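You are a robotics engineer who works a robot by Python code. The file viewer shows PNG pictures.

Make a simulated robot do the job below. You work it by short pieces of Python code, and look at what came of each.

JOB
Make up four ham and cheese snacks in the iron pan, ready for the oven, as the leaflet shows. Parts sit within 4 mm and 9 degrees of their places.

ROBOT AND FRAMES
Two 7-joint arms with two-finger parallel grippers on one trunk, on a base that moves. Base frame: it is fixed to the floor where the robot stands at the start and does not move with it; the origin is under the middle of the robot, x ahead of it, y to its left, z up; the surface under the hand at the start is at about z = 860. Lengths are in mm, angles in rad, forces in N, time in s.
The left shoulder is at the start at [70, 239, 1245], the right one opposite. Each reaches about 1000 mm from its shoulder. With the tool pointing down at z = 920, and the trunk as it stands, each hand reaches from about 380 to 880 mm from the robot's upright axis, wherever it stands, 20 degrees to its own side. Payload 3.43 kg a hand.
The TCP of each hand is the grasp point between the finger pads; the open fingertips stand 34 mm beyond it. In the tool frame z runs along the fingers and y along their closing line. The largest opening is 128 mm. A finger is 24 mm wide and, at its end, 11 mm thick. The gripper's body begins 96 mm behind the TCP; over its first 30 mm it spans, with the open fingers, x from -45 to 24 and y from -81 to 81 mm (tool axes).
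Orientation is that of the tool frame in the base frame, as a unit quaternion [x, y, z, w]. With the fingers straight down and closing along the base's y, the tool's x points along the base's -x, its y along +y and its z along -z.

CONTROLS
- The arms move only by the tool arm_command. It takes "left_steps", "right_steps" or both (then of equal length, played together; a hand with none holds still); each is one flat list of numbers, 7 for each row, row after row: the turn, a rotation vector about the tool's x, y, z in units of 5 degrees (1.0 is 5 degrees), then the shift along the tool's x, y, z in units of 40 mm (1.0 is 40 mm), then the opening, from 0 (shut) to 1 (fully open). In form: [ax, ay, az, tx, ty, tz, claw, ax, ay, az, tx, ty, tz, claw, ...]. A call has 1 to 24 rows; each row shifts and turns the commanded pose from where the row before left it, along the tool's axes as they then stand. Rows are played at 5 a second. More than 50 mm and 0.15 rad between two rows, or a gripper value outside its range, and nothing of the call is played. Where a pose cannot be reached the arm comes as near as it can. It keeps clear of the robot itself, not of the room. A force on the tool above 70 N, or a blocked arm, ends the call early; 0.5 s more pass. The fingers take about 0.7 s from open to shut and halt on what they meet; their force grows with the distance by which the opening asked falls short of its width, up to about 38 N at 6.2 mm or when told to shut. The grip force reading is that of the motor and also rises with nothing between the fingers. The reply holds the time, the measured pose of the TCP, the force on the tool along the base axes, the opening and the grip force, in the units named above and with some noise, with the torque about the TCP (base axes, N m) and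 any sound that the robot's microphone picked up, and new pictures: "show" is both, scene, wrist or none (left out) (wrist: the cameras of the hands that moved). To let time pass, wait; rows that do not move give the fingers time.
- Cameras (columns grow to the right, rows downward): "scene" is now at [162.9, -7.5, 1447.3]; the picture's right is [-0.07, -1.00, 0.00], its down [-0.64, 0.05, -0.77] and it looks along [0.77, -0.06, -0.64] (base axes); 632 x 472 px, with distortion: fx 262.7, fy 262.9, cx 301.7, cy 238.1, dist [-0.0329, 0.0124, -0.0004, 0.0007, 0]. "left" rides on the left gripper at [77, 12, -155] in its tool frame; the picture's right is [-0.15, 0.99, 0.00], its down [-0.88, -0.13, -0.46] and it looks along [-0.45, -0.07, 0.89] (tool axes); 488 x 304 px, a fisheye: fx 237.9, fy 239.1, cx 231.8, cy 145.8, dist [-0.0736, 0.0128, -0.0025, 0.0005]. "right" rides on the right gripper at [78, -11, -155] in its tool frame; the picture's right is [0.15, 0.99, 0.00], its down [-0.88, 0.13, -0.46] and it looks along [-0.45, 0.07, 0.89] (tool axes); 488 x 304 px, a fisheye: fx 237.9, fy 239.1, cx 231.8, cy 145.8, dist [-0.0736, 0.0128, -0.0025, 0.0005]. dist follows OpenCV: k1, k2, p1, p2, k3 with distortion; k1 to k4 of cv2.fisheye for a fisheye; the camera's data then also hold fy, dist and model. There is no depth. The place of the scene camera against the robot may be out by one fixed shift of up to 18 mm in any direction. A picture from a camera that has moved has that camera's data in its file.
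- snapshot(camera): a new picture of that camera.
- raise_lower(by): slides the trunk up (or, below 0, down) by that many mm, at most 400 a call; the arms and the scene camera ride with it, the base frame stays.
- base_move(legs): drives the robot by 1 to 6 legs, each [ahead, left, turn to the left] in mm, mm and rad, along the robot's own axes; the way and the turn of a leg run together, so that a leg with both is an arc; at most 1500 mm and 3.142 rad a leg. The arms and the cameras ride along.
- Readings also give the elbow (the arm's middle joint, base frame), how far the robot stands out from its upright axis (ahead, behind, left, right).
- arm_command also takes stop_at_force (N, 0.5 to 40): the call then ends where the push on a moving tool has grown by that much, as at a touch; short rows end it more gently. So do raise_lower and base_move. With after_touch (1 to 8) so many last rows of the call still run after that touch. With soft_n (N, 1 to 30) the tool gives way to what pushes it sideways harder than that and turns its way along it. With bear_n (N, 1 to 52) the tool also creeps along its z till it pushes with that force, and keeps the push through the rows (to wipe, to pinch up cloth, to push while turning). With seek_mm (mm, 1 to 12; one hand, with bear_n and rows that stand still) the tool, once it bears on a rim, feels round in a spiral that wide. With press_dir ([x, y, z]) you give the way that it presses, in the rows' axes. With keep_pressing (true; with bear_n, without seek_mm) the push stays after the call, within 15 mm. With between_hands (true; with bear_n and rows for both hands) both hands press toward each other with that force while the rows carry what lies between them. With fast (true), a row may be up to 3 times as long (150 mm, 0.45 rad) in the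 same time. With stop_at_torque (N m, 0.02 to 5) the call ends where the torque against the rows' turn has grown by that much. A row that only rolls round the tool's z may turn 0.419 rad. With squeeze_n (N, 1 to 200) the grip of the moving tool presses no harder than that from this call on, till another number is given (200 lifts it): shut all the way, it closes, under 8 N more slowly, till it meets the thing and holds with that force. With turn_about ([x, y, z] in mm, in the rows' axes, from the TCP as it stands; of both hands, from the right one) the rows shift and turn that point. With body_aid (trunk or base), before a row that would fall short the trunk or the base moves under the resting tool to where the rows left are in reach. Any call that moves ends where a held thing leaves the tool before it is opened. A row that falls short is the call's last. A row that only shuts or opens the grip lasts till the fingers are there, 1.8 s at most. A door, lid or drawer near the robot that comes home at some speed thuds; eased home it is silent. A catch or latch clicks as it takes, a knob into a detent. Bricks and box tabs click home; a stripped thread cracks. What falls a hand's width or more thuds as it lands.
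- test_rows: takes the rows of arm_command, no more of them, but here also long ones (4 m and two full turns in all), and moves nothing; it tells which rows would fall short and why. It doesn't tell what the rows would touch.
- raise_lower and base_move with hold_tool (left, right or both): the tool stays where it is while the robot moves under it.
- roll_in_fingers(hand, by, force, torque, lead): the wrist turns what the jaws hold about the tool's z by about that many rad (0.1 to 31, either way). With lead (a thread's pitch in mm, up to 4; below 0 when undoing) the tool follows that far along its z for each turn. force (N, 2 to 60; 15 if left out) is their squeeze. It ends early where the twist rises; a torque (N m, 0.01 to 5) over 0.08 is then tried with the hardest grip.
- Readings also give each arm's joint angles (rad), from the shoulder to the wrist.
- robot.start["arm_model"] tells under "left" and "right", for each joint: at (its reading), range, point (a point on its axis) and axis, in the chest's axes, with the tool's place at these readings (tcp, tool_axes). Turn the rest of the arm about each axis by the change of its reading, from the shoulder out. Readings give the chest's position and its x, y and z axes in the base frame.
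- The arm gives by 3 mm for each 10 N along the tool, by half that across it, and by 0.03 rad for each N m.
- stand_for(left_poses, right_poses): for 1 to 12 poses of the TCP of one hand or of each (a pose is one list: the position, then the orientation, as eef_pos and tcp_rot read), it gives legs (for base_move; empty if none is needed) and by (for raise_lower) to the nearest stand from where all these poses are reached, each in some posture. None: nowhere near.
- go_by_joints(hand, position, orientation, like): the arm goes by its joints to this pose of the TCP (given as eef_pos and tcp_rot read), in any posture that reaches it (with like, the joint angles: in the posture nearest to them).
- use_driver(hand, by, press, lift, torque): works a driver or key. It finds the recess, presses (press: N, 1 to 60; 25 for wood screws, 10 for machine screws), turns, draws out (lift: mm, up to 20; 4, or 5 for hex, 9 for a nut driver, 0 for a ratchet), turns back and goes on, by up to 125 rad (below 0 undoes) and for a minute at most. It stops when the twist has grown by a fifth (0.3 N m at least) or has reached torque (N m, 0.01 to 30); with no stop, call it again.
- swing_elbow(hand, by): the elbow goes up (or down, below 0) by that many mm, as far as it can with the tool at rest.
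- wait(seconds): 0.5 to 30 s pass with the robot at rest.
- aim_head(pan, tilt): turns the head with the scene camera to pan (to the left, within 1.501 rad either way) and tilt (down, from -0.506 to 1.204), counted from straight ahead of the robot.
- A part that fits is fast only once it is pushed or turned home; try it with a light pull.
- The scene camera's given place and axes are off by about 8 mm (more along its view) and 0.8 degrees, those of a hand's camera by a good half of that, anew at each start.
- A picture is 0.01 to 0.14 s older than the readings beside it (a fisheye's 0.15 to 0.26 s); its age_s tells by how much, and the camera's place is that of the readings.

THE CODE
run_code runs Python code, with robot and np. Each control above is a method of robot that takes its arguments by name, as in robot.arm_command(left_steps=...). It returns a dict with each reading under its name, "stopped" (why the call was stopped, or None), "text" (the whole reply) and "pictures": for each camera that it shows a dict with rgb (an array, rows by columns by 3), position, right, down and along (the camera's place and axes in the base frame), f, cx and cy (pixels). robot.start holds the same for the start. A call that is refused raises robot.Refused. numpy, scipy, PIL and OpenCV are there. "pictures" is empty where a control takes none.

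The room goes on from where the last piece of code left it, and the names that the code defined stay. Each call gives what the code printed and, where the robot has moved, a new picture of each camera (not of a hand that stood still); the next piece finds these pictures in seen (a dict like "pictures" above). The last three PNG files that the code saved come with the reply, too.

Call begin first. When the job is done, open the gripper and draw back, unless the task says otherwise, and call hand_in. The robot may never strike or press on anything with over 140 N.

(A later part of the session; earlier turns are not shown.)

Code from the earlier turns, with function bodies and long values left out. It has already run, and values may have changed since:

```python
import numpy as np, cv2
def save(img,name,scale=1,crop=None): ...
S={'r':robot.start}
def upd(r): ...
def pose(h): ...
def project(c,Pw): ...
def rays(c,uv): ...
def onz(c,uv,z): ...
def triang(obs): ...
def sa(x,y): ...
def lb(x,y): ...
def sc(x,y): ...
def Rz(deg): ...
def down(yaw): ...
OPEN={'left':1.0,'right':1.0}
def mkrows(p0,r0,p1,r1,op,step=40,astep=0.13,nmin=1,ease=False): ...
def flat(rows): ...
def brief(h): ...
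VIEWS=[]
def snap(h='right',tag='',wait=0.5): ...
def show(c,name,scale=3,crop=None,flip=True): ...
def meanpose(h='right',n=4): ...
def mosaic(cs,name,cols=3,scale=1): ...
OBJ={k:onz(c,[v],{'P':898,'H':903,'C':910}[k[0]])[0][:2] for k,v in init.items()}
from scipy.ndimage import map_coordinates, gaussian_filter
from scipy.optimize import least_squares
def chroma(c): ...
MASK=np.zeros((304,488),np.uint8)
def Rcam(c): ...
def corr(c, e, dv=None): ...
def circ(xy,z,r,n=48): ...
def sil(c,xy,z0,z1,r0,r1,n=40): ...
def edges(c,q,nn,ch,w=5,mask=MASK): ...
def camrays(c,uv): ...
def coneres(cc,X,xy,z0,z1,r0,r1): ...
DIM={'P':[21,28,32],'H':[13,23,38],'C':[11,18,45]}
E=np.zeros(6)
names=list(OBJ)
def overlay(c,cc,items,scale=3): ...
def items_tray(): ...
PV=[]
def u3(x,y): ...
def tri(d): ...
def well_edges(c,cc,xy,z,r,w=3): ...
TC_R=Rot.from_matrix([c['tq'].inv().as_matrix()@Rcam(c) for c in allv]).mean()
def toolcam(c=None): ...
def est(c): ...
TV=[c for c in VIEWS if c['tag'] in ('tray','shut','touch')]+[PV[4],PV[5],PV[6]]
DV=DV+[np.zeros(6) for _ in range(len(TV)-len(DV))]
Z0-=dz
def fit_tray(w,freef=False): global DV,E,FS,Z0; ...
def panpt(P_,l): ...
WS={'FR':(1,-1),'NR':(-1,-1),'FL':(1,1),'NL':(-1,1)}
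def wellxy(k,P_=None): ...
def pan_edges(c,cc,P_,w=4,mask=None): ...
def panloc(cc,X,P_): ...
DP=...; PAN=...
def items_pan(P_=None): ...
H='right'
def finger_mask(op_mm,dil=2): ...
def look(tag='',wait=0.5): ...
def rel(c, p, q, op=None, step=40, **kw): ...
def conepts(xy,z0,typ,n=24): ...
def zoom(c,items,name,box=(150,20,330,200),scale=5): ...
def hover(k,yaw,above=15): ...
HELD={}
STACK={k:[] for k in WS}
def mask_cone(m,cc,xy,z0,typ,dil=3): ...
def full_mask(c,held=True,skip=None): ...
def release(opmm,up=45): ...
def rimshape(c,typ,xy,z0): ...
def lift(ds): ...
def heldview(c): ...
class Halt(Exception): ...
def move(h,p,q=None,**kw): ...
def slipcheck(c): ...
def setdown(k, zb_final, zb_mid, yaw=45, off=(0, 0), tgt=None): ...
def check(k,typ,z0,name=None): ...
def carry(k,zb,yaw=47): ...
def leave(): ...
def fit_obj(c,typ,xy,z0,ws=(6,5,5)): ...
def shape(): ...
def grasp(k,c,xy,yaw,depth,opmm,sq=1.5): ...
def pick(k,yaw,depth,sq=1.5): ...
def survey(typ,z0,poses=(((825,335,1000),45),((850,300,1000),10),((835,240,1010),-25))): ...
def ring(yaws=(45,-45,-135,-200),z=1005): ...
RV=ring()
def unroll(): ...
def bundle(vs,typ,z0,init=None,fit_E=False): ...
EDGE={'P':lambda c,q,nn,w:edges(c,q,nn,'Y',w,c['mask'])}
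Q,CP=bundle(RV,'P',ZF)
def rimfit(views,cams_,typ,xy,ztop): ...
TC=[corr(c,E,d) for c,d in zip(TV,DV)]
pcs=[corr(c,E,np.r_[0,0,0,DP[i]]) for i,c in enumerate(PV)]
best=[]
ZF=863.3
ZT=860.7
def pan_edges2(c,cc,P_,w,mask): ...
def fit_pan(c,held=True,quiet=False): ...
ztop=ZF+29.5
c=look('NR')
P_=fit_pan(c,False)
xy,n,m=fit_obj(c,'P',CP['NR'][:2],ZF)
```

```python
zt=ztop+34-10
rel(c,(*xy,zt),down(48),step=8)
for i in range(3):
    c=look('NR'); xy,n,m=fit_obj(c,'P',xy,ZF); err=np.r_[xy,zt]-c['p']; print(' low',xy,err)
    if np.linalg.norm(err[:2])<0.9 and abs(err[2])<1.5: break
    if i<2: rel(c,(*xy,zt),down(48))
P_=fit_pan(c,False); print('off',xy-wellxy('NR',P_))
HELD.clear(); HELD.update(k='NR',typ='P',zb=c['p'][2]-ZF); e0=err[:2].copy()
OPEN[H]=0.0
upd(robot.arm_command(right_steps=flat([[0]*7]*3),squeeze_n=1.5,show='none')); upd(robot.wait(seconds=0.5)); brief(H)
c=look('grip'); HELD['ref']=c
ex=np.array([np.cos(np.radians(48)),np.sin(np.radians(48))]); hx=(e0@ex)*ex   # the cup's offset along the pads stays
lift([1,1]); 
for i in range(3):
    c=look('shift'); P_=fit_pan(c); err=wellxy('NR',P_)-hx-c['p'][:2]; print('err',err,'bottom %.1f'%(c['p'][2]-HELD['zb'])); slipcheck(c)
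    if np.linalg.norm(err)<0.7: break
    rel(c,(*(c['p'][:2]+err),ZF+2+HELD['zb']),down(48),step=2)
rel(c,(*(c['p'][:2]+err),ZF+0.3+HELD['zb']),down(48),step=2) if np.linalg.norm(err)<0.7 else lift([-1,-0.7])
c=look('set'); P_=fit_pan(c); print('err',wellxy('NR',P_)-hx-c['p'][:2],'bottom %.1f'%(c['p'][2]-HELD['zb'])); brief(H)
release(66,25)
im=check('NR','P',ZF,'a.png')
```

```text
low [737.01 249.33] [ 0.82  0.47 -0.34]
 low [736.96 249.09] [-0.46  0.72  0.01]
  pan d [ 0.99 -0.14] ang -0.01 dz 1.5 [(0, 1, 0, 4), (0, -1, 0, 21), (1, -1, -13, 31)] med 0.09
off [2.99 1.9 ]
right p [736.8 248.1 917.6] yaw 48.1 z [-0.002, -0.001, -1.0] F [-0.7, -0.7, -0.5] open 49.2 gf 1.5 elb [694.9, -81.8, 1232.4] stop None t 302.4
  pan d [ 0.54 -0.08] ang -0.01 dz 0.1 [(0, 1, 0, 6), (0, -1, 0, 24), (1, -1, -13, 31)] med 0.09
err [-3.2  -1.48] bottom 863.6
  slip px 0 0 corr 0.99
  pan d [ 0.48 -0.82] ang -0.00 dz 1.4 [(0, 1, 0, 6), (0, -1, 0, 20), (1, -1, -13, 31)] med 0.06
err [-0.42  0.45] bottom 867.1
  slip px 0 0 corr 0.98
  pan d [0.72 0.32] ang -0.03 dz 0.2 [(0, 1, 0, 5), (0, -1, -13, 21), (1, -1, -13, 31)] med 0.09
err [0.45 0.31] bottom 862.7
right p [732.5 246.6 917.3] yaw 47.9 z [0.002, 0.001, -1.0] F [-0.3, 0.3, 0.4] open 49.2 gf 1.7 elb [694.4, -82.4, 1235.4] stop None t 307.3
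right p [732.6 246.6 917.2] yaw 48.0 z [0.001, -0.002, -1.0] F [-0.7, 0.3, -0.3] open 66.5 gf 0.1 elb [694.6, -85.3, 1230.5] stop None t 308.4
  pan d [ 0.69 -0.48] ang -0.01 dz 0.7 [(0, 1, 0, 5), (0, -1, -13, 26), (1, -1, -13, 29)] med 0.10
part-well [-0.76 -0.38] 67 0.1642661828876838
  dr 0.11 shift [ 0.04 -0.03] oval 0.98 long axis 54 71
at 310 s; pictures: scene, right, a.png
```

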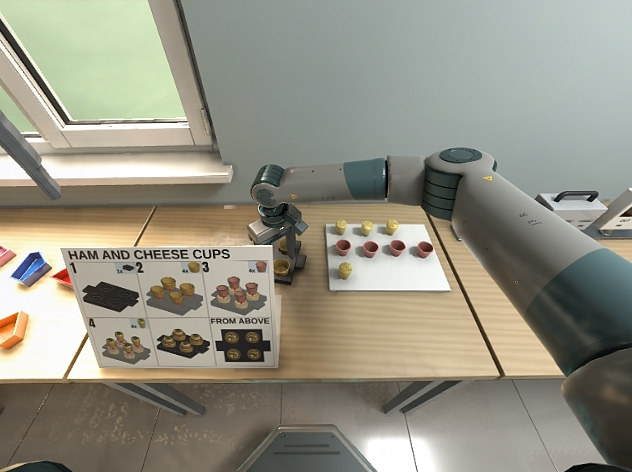

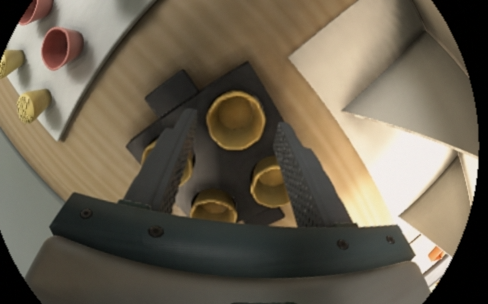

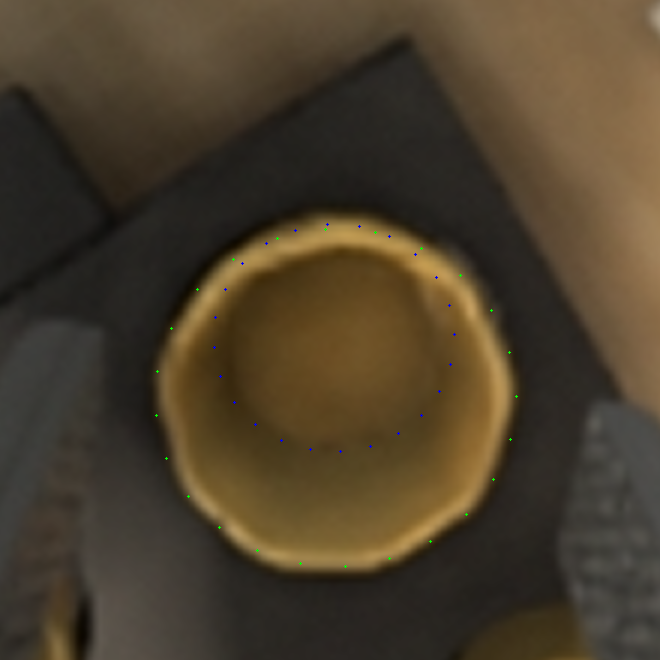

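```python
OFF={k:CP[k][:2]-wellxy(k,Q) for k in WS}; OFF['NR']=np.array([-0.7,-0.5])
STACK['NR']=[('P',wellxy('NR')+OFF['NR'],ZF)]
def slipcheck(c):
    typ=HELD['typ']; box={'P':(100,165,212,262),'H':(96,158,214,260),'C':(92,150,219,255)}[typ]
    y0,y1,x0,x1=box
    a=HELD['ref']['rgb'][y0:y1,x0:x1].astype(np.float32); b=c['rgb'][y0-10:y1+10,x0-10:x1+10].astype(np.float32)
    f=(lambda im:(im[...,0]-im[...,1])/(im.sum(2)+30)) if typ=='H' else (lambda im:(im[...,0]-im[...,2])/(im.sum(2)+30))
    R=cv2.matchTemplate(f(b),f(a),cv2.TM_CCOEFF_NORMED); j,i=np.unravel_index(R.argmax(),R.shape)
    print('  slip px',i-10,j-10,'corr %.2f'%R.max()); return np.hypot(i-10,j-10)
leave()
pick('H1',30,7.5,1.5)
```

```text
H1 at [831.42  74.93] 72 0.14 tool [830.37  74.05 954.37] err [1.05 0.88] tilt [-2.89 -7.12]
 low [831.1   74.51] 72 0.19 err [ 0.5   0.18 -0.92] dr -0.30 oval 0.23 long 37
right p [830.4  73.7 933.8] yaw 30.3 z [-0.001, 0.004, -1.0] F [0.7, -0.2, 0.0] open 45.0 gf 3.2 elb [695.3, -230.0, 1250.0] stop None t 319.6
right p [830.3  73.6 933.8] yaw 30.3 z [-0.001, 0.004, -1.0] F [-0.3, 0.7, 0.4] open 45.0 gf 2.3 elb [695.3, -230.0, 1250.0] stop None t 320.2
right p [830.9  74.1 938.3] yaw 30.4 z [-0.002, 0.006, -1.0] F [-0.3, -0.7, -0.2] open 45.0 gf 2.6 elb [696.3, -233.5, 1254.6] stop None t 322.8
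  slip px 0 0 corr 0.98
at 323 s; pictures: scene, right, b.png
```

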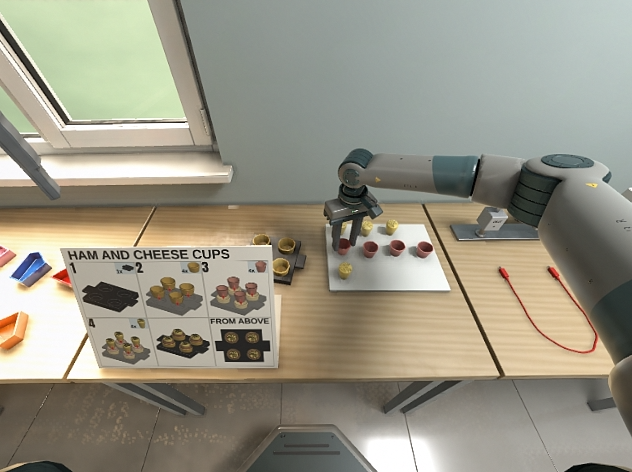

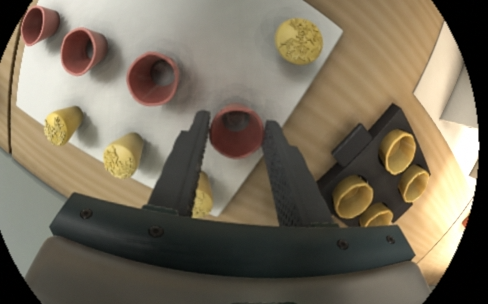

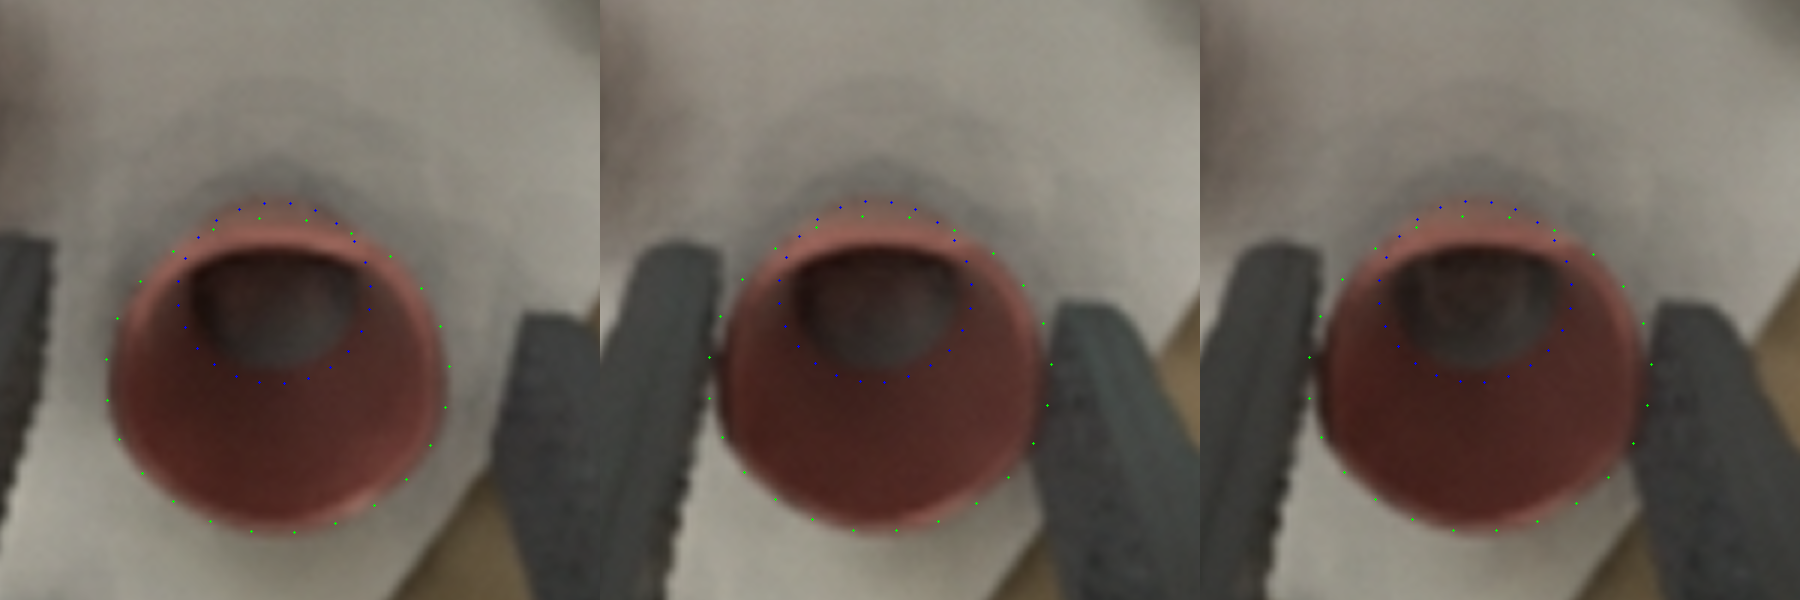

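```python
def finish_lift():
    lift([3,6,10,12,12,8,4]); c=look('held')
    if slipcheck(c)>1.5: raise Halt('slip')
def heldoff(yaw):
    # the part keeps its offset along the pads (tool x)
    return down(yaw).apply([HELD['off'][0],0,0])[:2]
finish_lift()
carry('FL',902,yaw=47)
c=setdown('FL',929.0-HELD['zb'],880,yaw=47,off=0.5*OFF['FL']-heldoff(47))
save(np.hstack([heldview(HELD['ref']),heldview(c)]),'a.png')
```

```text
slip px 0 0 corr 0.87
right p [816.1 325.8 961.5] yaw 46.9 z [0.005, 0.004, -1.0] F [-1.3, -0.4, -0.5] open 45.0 gf 2.3 elb [669.5, 18.6, 1255.0] stop None t 328.6
  pan d [-0.18  0.03] ang 0.02 dz 0.0 [(0, 1, 0, 24), (0, -1, 0, 26), (1, 1, 0, 4), (1, -1, 0, 15)] med 0.07
  slip px -1 -1 corr 0.86
  tool [816.2  326.46 960.9 ] err [-1.19  0.39] bottom 900.3 tilt [6.08 3.52]
  pan d [-0.6   0.89] ang 0.02 dz 0.2 [(0, 1, 0, 22), (0, -1, 0, 27), (1, 1, 0, 3), (1, -1, 0, 12)] med 0.08
  slip px 0 0 corr 0.77
  tool [814.03 327.84 940.86] err [ 0.57 -0.14] bottom 880.3 tilt [-2.89  0.68]
right p [816.  326.6 930.9] yaw 47.0 z [-0.001, 0.002, -1.0] F [-0.9, -0.4, 5.4] open 45.1 gf 2.9 elb [658.8, 29.4, 1236.1] stop None t 333.1
  pan d [-0.36 -0.17] ang 0.04 dz 0.5 [(0, 1, 0, 22), (0, -1, 0, 25), (1, 1, 0, 4), (1, -1, 0, 15)] med 0.11
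  set: err [-0.69  0.15] bottom 871.0
  slip px 0 -1 corr 0.82
right p [816.1 326.5 931. ] yaw 47.0 z [-0.003, 0.001, -1.0] F [-0.5, -0.6, 5.7] open 45.1 gf 3.5 elb [661.3, 27.3, 1240.3] stop None t 333.7
at 334 s; pictures: scene, right, a.png
```

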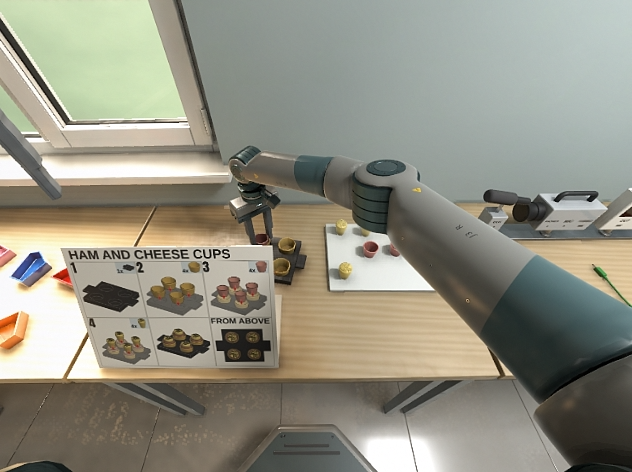

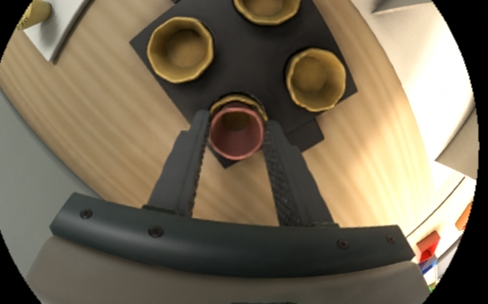

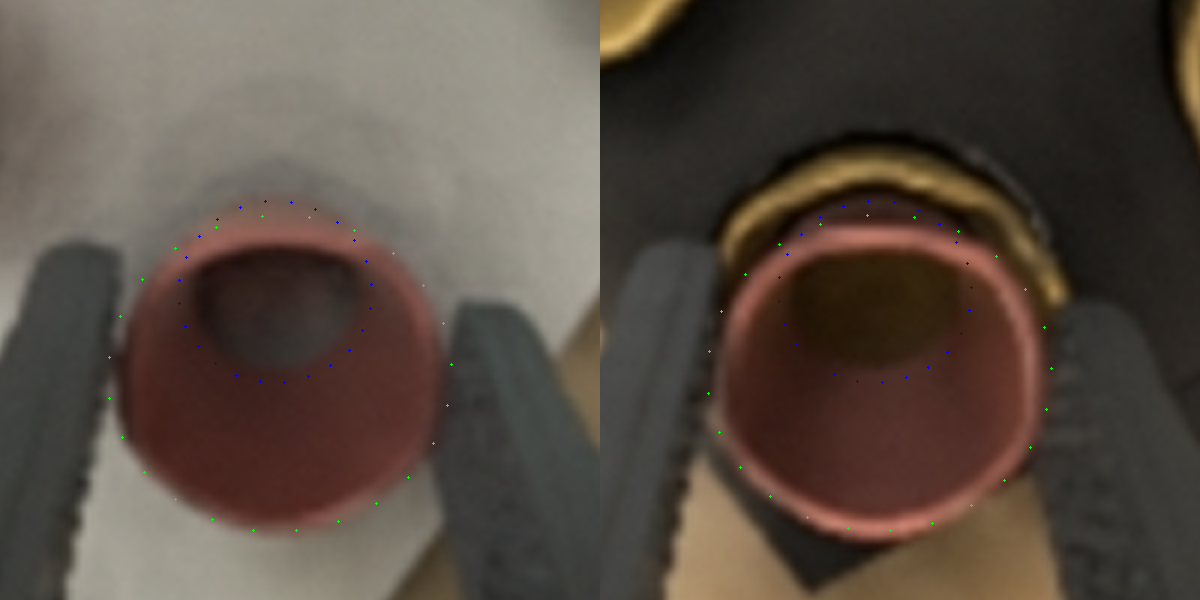

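```python
lift([1,1.2]); upd(robot.wait(seconds=1.0)); brief(H)
c=look('eased'); print(c['p'])
im0=heldview(c)
release(62,25)
ZH=870.5
STACK['FL'].append(('H',wellxy('FL'),ZH))
def edges_h(c,q,nn,w):
    # ham against pastry: redness by hue
    if 'HR' not in chroma(c):
        im=c['rgb'].astype(float); im=np.stack([gaussian_filter(im[...,i],0.5) for i in range(3)],2)
        c['chr']['HR']=im[...,0]-1.55*im[...,1]+0.55*im[...,2]
    s=np.arange(-w-2,w+2.01,0.25); out=[]
    for p,n in zip(q,nn):
        pts=p+s[:,None]*n
        if pts[:,0].min()<2 or pts[:,0].max()>485 or pts[:,1].min()<1 or pts[:,1].max()>302: continue
        if c['mask'][pts[:,1].astype(int),pts[:,0].astype(int)].any(): continue
        v=map_coordinates(c['chr']['HR'],[pts[:,1],pts[:,0]],order=1); g=v[:-8]-v[8:]; i=np.argmax(g)
        if i in (0,len(g)-1) or g[i]<5: continue
        gg=np.clip(g-0.6*g[i],0,None); gg[np.abs(np.arange(len(g))-i)>8]=0
        out.append(p+(gg@s[4:-4]/gg.sum())*n)
    return np.array(out).reshape(-1,2)
EDGE['H']=edges_h
def check2(k,typ,z0,name=None):
    c=look('placed'); P_=fit_pan(c,False); r0,r1,h=DIM[typ]; x=np.r_[wellxy(k,P_),r1]; cc=c['cc']
    for w in (4,3):
        q=project(cc,circ(x[:2],z0+h,x[2],60)); ctr=q.mean(0); nn=(q-ctr)/np.linalg.norm(q-ctr,axis=1)[:,None]
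        X=camrays(c,EDGE[typ](c,q,nn,w))
        s=least_squares(lambda x:coneres(cc,X,x[:2],z0+h,z0+h,x[2],x[2]),x,loss='soft_l1',f_scale=0.5); x=s.x
    print(k,typ,'rim off',x[:2]-wellxy(k,P_),'r %.1f'%x[2],len(X))
    return zoom(c,[(circ(x[:2],z0+h,x[2],24),(0,255,0))],name,(185,65,285,165),6)
im=check2('FL','H',ZH); save(np.hstack([im0,im]),'a.png')
```

```text
right p [816.1 327.4 932.2] yaw 47.0 z [0.0, 0.0, -1.0] F [0.0, -0.6, 5.9] open 45.1 gf 3.0 elb [659.4, 29.0, 1241.8] stop None t 335.4
[816.19 327.44 932.76]
right p [816.6 327.3 932.5] yaw 46.9 z [-0.004, -0.002, -1.0] F [0.3, -0.5, 0.3] open 62.0 gf 0.1 elb [659.4, 29.0, 1241.8] stop None t 337.9
  pan d [-0.06 -0.33] ang 0.00 dz 1.3 [(0, 1, 0, 27), (0, -1, 0, 27), (1, 1, 0, 5), (1, -1, 0, 15)] med 0.11
FL H rim off [1.44 1.55] r 23.3 60
at 340 s; pictures: scene, right, a.png
```

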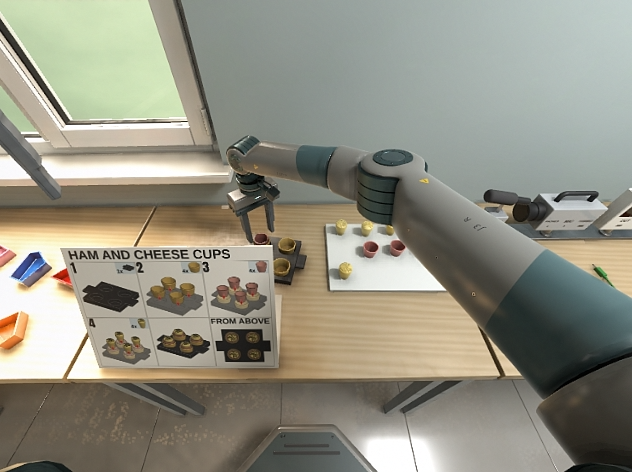

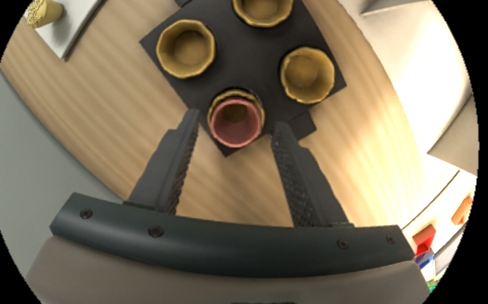

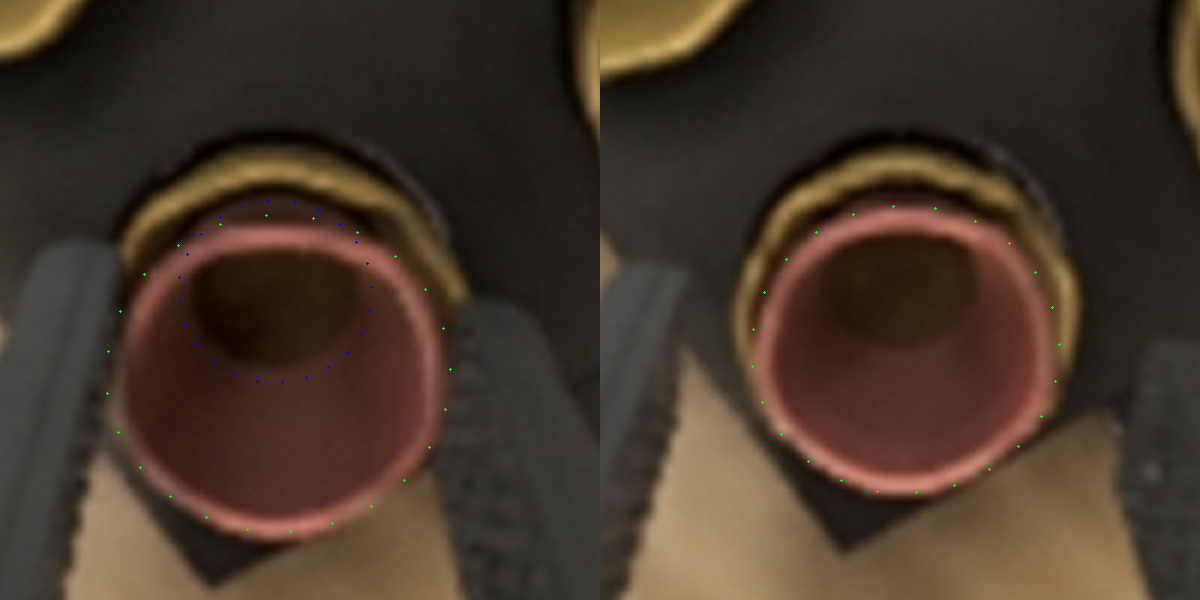

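```python
def bundle(vs,spec,name='a.png'):
    # spec: {well:(typ,ztop)}
    ks=list(spec); Q=PAN.copy(); C={k:np.r_[wellxy(k),spec[k][1],DIM[spec[k][0]][1]] for k in ks}; D=np.zeros((len(vs),6)); nk=len(ks)
    def cams(D): return [corr(c['cc'],np.zeros(6),D[i]) for i,c in enumerate(vs)]
    for w in (5,4,3):
        cs=cams(D); oe=[];oc=[]
        for i,c in enumerate(vs):
            m=full_mask(c,False)
            oe+=[(i,ax,sg,camrays(c,e)) for ax,sg,e in pan_edges(c,cs[i],Q,w,m)]
            for k in ks:
                typ=spec[k][0]; r0,r1,h=DIM[typ]
                q=project(cs[i],circ(C[k][:2],C[k][2],C[k][3],60)); ctr=q.mean(0); nn=(q-ctr)/np.linalg.norm(q-ctr,axis=1)[:,None]
                v=circ(C[k][:2],0,1,60)[:,:2]-C[k][:2]; sl=((cs[i]['position'][:2]-C[k][:2])@v.T-r1)/(cs[i]['position'][2]-C[k][2])
                ok=sl<(r1-r0)/h-0.04
                e=EDGE[typ](c,q[ok],nn[ok],w)
                if len(e)>8: oc.append((i,k,camrays(c,e)))
        def f(x):
            Q_=PAN.copy(); Q_[:4]=x[:4]; C_=dict(zip(ks,x[4:4+4*nk].reshape(nk,4))); D_=x[4+4*nk:].reshape(-1,6); cs=cams(D_); res=[]
            for i,ax,sg,X in oe:
                l,sc_=panloc(cs[i],X,Q_); res.append(sc_*(sg*l[:,ax]-Q_[4+ax]))
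            for i,k,X in oc:
                cx,cy,cz,cr=C_[k]; res.append(0.7*coneres(cs[i],X,(cx,cy),cz,cz,cr,cr)*230/(cs[i]['position'][2]-cz))
            return np.r_[np.concatenate(res),(D_[:,:3]/0.002).ravel()*0.5,D_[:,3:].ravel()*0.5]
        s=least_squares(f,np.r_[Q[:4],np.ravel([C[k] for k in ks]),D.ravel()],loss='soft_l1',f_scale=0.5,x_scale='jac',max_nfev=20)
        x=s.x; Q[:4]=x[:4]; C=dict(zip(ks,x[4:4+4*nk].reshape(nk,4))); D=x[4+4*nk:].reshape(-1,6)
    print('pan',Q[:2],'%.2f'%np.degrees(Q[2]),'z %.1f'%Q[3],'med %.2f'%np.median(np.abs(s.fun)))
    for k in ks: print(k,spec[k][0],'off',C[k][:2]-wellxy(k,Q),'top %.1f (over pan %.1f) r %.1f'%(C[k][2],C[k][2]-Q[3],C[k][3]),sum(len(o[2]) for o in oc if o[1]==k))
    cs=cams(D)
    ims=[overlay(c,cs[i],[(circ(C[k][:2],C[k][2],C[k][3],16),(0,255,0)) for k in ks],4)[0:720,560:1340] for i,c in enumerate(vs)]
    mosaic(ims,name,2)
    return Q,C
RV2=ring(); unroll()
Q2,C2=bundle(RV2,{'FL':('H',905),'FR':('P',894),'NR':('P',894),'NL':('P',894)})
```

```text
pan [774.12 287.37] -0.99 z 874.2 med 0.14
FL H off [1.44 1.91] top 901.6 (over pan 27.4) r 23.5 210
FR P off [0.74 0.02] top 891.9 (over pan 17.7) r 27.5 181
NR P off [-0.99 -1.02] top 892.1 (over pan 17.9) r 27.5 167
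NL P off [0.7  1.47] top 892.1 (over pan 17.9) r 27.6 161
at 361 s; pictures: scene, right, a.png
```

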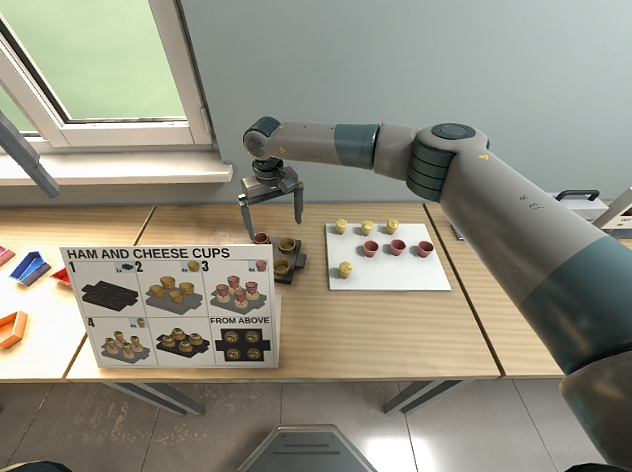

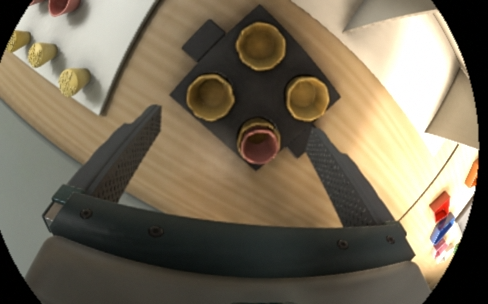

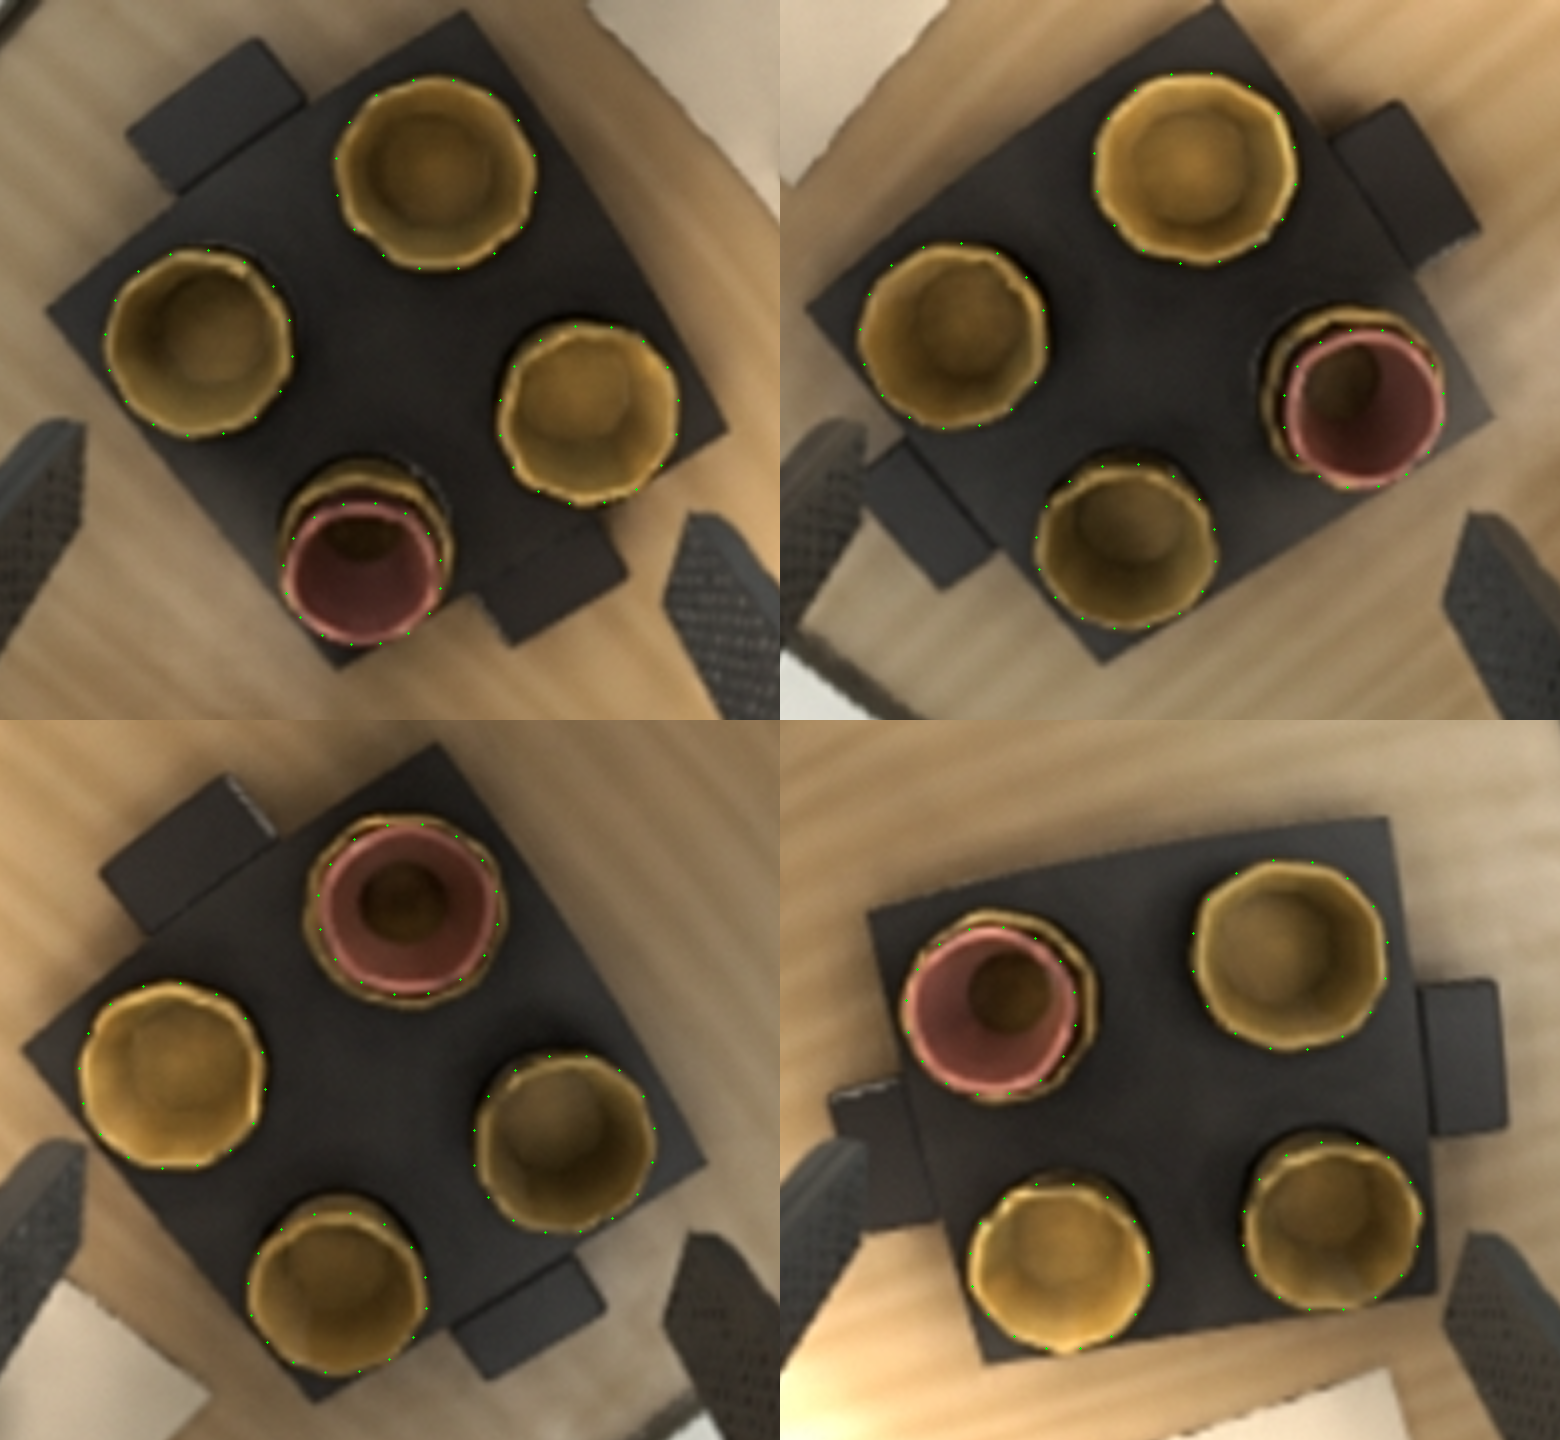

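```python
vs=[c for c in VIEWS if c['tag'] in ('pan','over','in','set','placed','ring','survey','NR','shift')]
for c in vs:
    if 'cc' not in c: c['cc']=corr(c,E); c['p'],c['q']=est(c)
print(len(vs))
obs=[]
for i,c in enumerate(vs):
    m=c['mask'].copy()
    if c['tag']!='pan':
        m=full_mask(c,False)
        if c['tag'] in('over','in','set','shift'):
            b=c['p']+c['q'].apply([0,0,52]); mask_cone(m,c['cc'],b[:2],b[2],'P')
    oe=[(ax,sg,camrays(c,e)) for ax,sg,dz,e in pan_edges2(c,c['cc'],PAN,4,m) if dz==0]
    if len({(a,s_) for a,s_,X in oe if len(X)>8})>=3: obs.append((c,oe))
print(len(obs),[round(c['p'][2]) for c,_ in obs])
def fitall(freeE):
    def f(x):
        Q_=PAN.copy(); Q_[:6]=x[:6]; e=np.r_[0,0,0,TC_R.inv().apply([x[6],x[7],0])]; D_=x[8:].reshape(-1,3); res=[]
        for (c,oe),d in zip(obs,D_):
            cc=corr(c['cc'],e,np.r_[0,0,0,d])
            for ax,sg,X in oe:
                l,sc_=panloc(cc,X,Q_); res.append(sc_*(sg*l[:,ax]-Q_[4+ax]))
        return np.r_[np.concatenate(res),D_.ravel()*0.8,x[6:8]*(0.3 if freeE else 50)]
    s=least_squares(f,np.r_[PAN[:6],0,0,np.zeros(3*len(obs))],loss='soft_l1',f_scale=0.7,x_scale='jac',max_nfev=20)
    print(s.x[:8],np.degrees(s.x[2]),s.cost); return s
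s0=fitall(False); s1=fitall(True)
```

```text
48
24 [1061, 1030, 1030, 1008, 1001, 1010, 1030, 936, 925, 920, 960, 960, 960, 1005, 1005, 1006, 1005, 961, 932, 958, 1006, 1006, 1005, 1005]
[773.95 287.04  -0.02 875.59  78.24  78.3   -0.    -0.  ] -1.070024804107913 29.628571985894094
[774.03 287.08  -0.02 876.    78.12  78.18  -0.2    0.03] -1.0703131136761037 29.532636529497843
at 361 s; pictures: none, as the robot has not moved
```

```python
PAN[:]=[774.05,287.08,np.radians(-1.06),876.6,78.0,78.05,40.08,25.9]
ZT=874.4-15.9   # pan_edges2 uses ZT-874.4 as the pan's thickness
ZF=867.0; ZH=872.0
OFF={'FL':np.array([0.5,1.0]),'FR':np.array([0.75,0.0]),'NR':np.array([-1.0,-1.0]),'NL':np.array([0.7,1.45])}
for k in WS: STACK[k]=[('P',wellxy(k)+OFF[k],ZF)]
STACK['FL'].append(('H',wellxy('FL')+[1.4,1.9],ZH))
def setdown(k,zb_final,zb_mid,yaw=47,off=(0,0)):
    off=np.array(off)
    c=look('over'); P_=fit_pan(c); w=wellxy(k,P_)+off
    if slipcheck(c)>2.5: save(np.hstack([heldview(HELD['ref']),heldview(c)]),'slip.png'); raise Halt('slip?')
    print('  over err',w-c['p'][:2],'bottom %.1f'%(c['p'][2]-HELD['zb']))
    rel(c,(*w,zb_mid+HELD['zb']),down(yaw),step=5)
    for it in range(4):
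        c=look('over'); P_=fit_pan(c,quiet=True); w=wellxy(k,P_)+off
        if slipcheck(c)>2.5: save(np.hstack([heldview(HELD['ref']),heldview(c)]),'slip.png'); raise Halt('slip?')
        err=w-c['p'][:2]; print('  mid err',err,'bottom %.1f'%(c['p'][2]-HELD['zb']),'F',S['r']['right_contact_force'])
        if np.linalg.norm(err)<0.8 or it==3: break
        rel(c,(*w,zb_mid+HELD['zb']),c['q'],step=5)
    rel(c,(*w,zb_final+HELD['zb']),c['q'],step=1.0,stop_at_force=2.0)
    c=look('set',0.8); P_=fit_pan(c); print('  set: err',wellxy(k,P_)+off-c['p'][:2],'bottom %.1f'%(c['p'][2]-HELD['zb'])); slipcheck(c); brief(H)
    return c
move(H,(830,100,995),down(30))
pick('H2',30,7.5,1.5); finish_lift()
carry('FR',905,yaw=47)
c=setdown('FR',871.5,880,47,off=0.3*OFF['FR']-heldoff(47))
save(np.hstack([heldview(HELD['ref']),heldview(c)]),'a.png')
```

```text
H2 at [838.81  -8.13] 72 0.17 tool [838.46  -6.67 954.46] err [ 0.35 -1.46] tilt [-0.31 -7.94]
 low [838.73  -8.46] 68 0.16 err [-0.29  0.48  0.21] dr -0.23 oval 0.16 long 27
right p [838.3  -8.3 932.7] yaw 29.9 z [-0.001, 0.002, -1.0] F [-0.1, -0.3, -0.5] open 45.3 gf 1.1 elb [681.0, -297.2, 1250.4] stop None t 370.7
right p [838.3  -8.3 932.7] yaw 29.9 z [-0.001, 0.002, -1.0] F [-1.0, -0.8, -0.2] open 45.3 gf 1.3 elb [681.0, -297.2, 1250.4] stop None t 371.3
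right p [838.7  -8.3 938.1] yaw 29.9 z [-0.001, 0.002, -1.0] F [0.5, -0.2, -0.9] open 45.3 gf 1.2 elb [682.0, -303.6, 1254.5] stop None t 374.0
  slip px 0 0 corr 0.99
  slip px -1 0 corr 0.91
right p [812.3 245.8 965.7] yaw 47.0 z [0.0, 0.0, -1.0] F [0.8, -0.1, -0.7] open 45.3 gf 1.5 elb [696.6, -70.0, 1257.5] stop None t 380.0
  pan d [-0.14  0.08] ang -0.01 dz 0.9 [(0, 1, 0, 14), (0, -1, 0, 32), (1, -1, -15, 30)] med 0.11
  slip px -1 -1 corr 0.85
  over err [ 0.53 -0.43] bottom 905.9
  slip px 0 0 corr 0.74
  mid err [-0.52 -0.36] bottom 878.4 F [-0.1, 0.2, 0.0]
STOPPED stopped in row 9 (right hand): the force on the tool changed by as much as was asked; the commanded pose now lies on the row's line, as far along as the tool got
  pan d [-0.34 -0.75] ang -0.04 dz 0.0 [(0, 1, 0, 23), (0, -1, 0, 32), (1, -1, -15, 29)] med 0.08
  set: err [-0.31  0.7 ] bottom 873.3
  slip px 0 0 corr 0.81
right p [813.1 244.  933.3] yaw 47.0 z [0.0, 0.0, -1.0] F [0.8, -0.4, 1.2] open 45.3 gf 1.1 elb [692.3, -68.0, 1239.7] stop None t 386.1
at 386 s; pictures: scene, right, b.png, a.png
```

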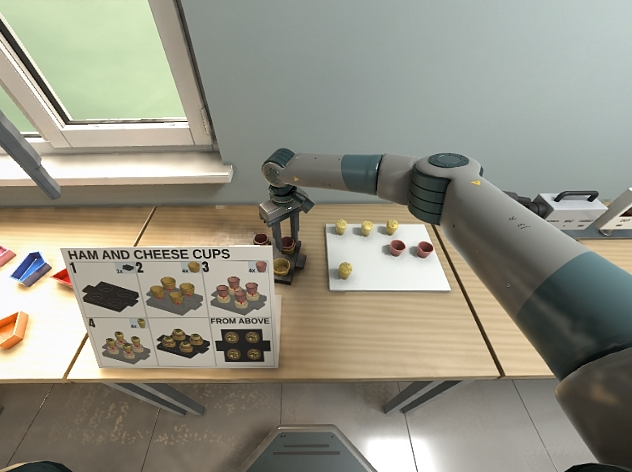

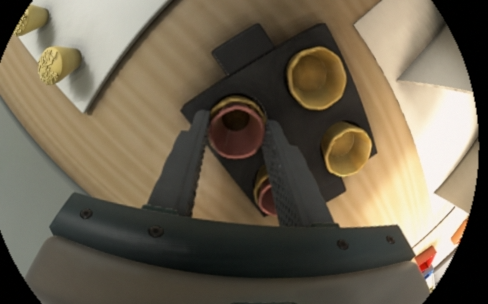

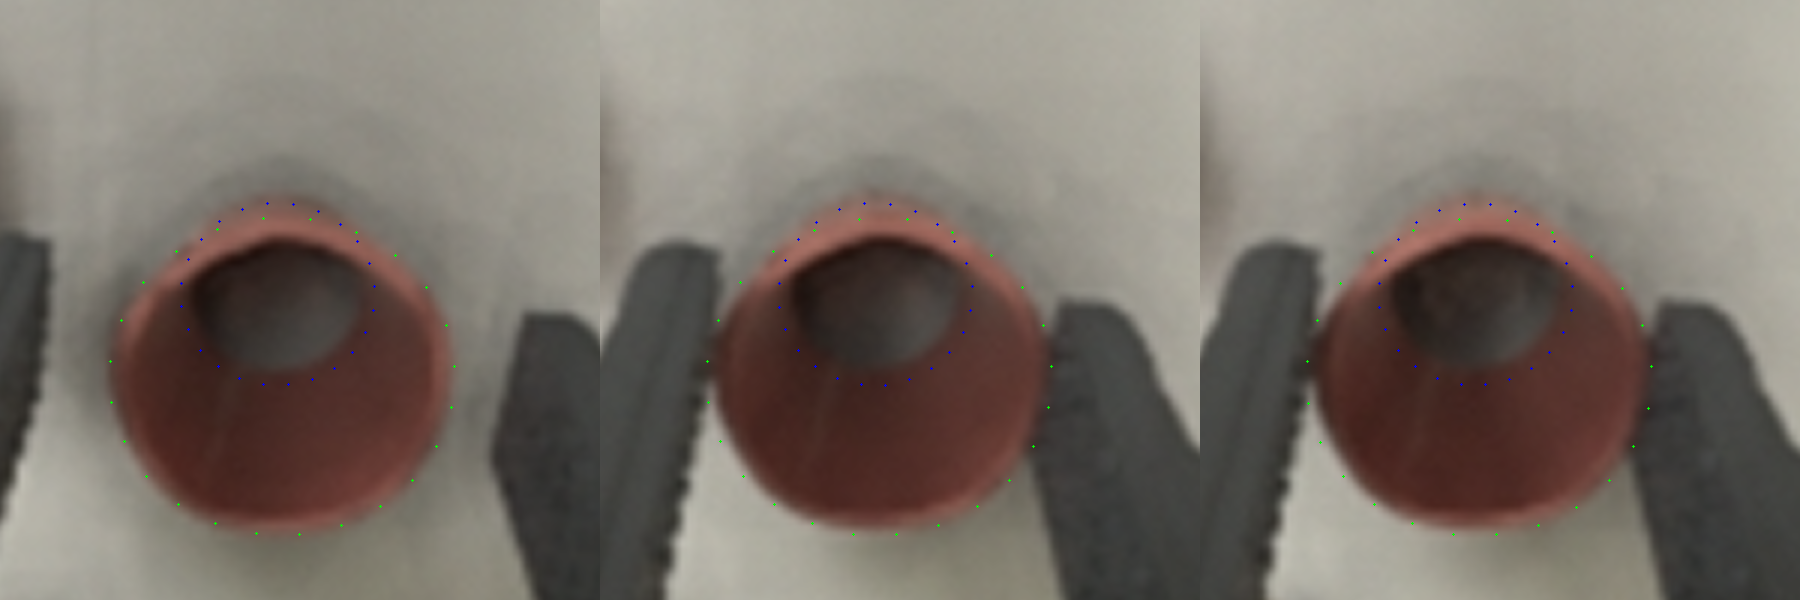

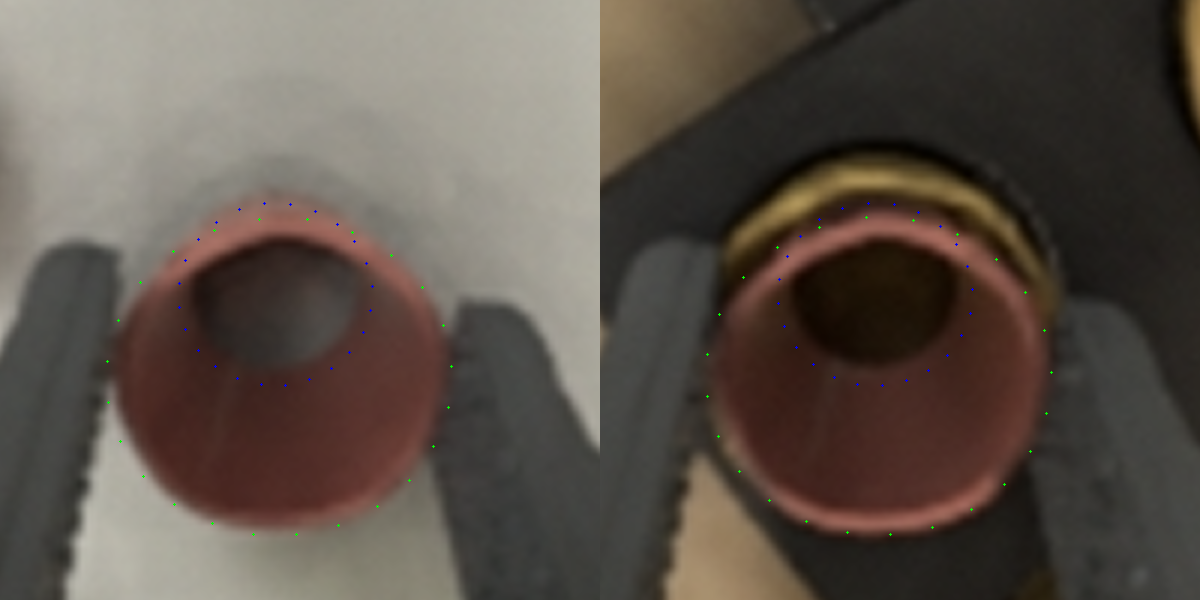

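```python
release(62,25); STACK['FR'].append(('H',wellxy('FR'),ZH))
im1=check2('FR','H',ZH)
leave()
pick('H3',25,7.5,1.5); finish_lift()
carry('NL',905,yaw=47)
c=setdown('NL',871.5,880,47,off=0.3*OFF['NL']-heldoff(47))
save(np.hstack([im1,heldview(HELD['ref']),heldview(c)]),'a.png')
```

```text
right p [812.6 244.2 933.1] yaw 47.0 z [-0.001, -0.003, -1.0] F [-0.2, 0.0, 0.0] open 62.1 gf 0.0 elb [693.2, -67.0, 1242.8] stop None t 387.2
  pan d [ 0.11 -1.12] ang -0.01 dz 0.2 [(0, 1, 0, 22), (0, -1, 0, 31), (1, -1, -15, 28)] med 0.08
FR H rim off [-2.92  2.37] r 23.2 60
H3 at [857.23 -87.93] 72 0.21 tool [856.19 -87.01 954.17] err [ 1.05 -0.92] tilt [2.02 1.47]
 low [857.88 -87.91] 72 0.16 err [ 0.67 -0.33 -0.4 ] dr -0.43 oval 0.58 long 46
right p [855.8 -88.  933.4] yaw 24.6 z [-0.005, -0.005, -1.0] F [0.6, -0.2, -0.2] open 45.0 gf 4.5 elb [658.5, -350.9, 1258.4] stop None t 399.7
right p [855.9 -87.9 933.5] yaw 24.6 z [-0.005, -0.005, -1.0] F [-0.3, 0.0, -0.6] open 45.0 gf 4.0 elb [658.5, -350.9, 1258.4] stop None t 400.3
right p [856.5 -86.9 939.2] yaw 24.6 z [-0.005, -0.005, -1.0] F [0.0, 0.3, 0.1] open 45.0 gf 5.0 elb [652.3, -349.1, 1260.4] stop None t 403.0
  slip px 0 0 corr 1.00
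  slip px 0 0 corr 0.95
right p [735.3 328.3 965.9] yaw 47.4 z [-0.0, -0.004, -1.0] F [0.4, -0.8, 0.5] open 45.0 gf 4.0 elb [679.7, -3.9, 1256.7] stop None t 412.2
  pan d [-0.16  0.18] ang 0.06 dz 0.2 [(0, 1, 0, 17), (0, -1, -15, 52), (1, -1, 0, 16)] med 0.11
  slip px -1 -1 corr 0.93
  over err [-0.53 -0.33] bottom 906.2
  slip px 0 0 corr 0.84
  mid err [-0.38  0.46] bottom 882.0 F [-0.6, -0.7, -0.4]
STOPPED stopped in row 13 (right hand): the force on the tool changed by as much as was asked; the commanded pose now lies on the row's line, as far along as the tool got
  pan d [ 0.26 -0.59] ang -0.02 dz -0.2 [(0, 1, 0, 13), (0, -1, -15, 45), (1, -1, 0, 18)] med 0.13
  set: err [0.22 0.23] bottom 872.2
  slip px 0 -1 corr 0.85
right p [734.9 326.9 932.9] yaw 46.8 z [-0.001, -0.003, -1.0] F [-0.4, 0.1, 1.6] open 45.0 gf 3.9 elb [671.7, -3.2, 1238.4] stop None t 419.3
at 419 s; pictures: scene, right, b.png, a.png
```

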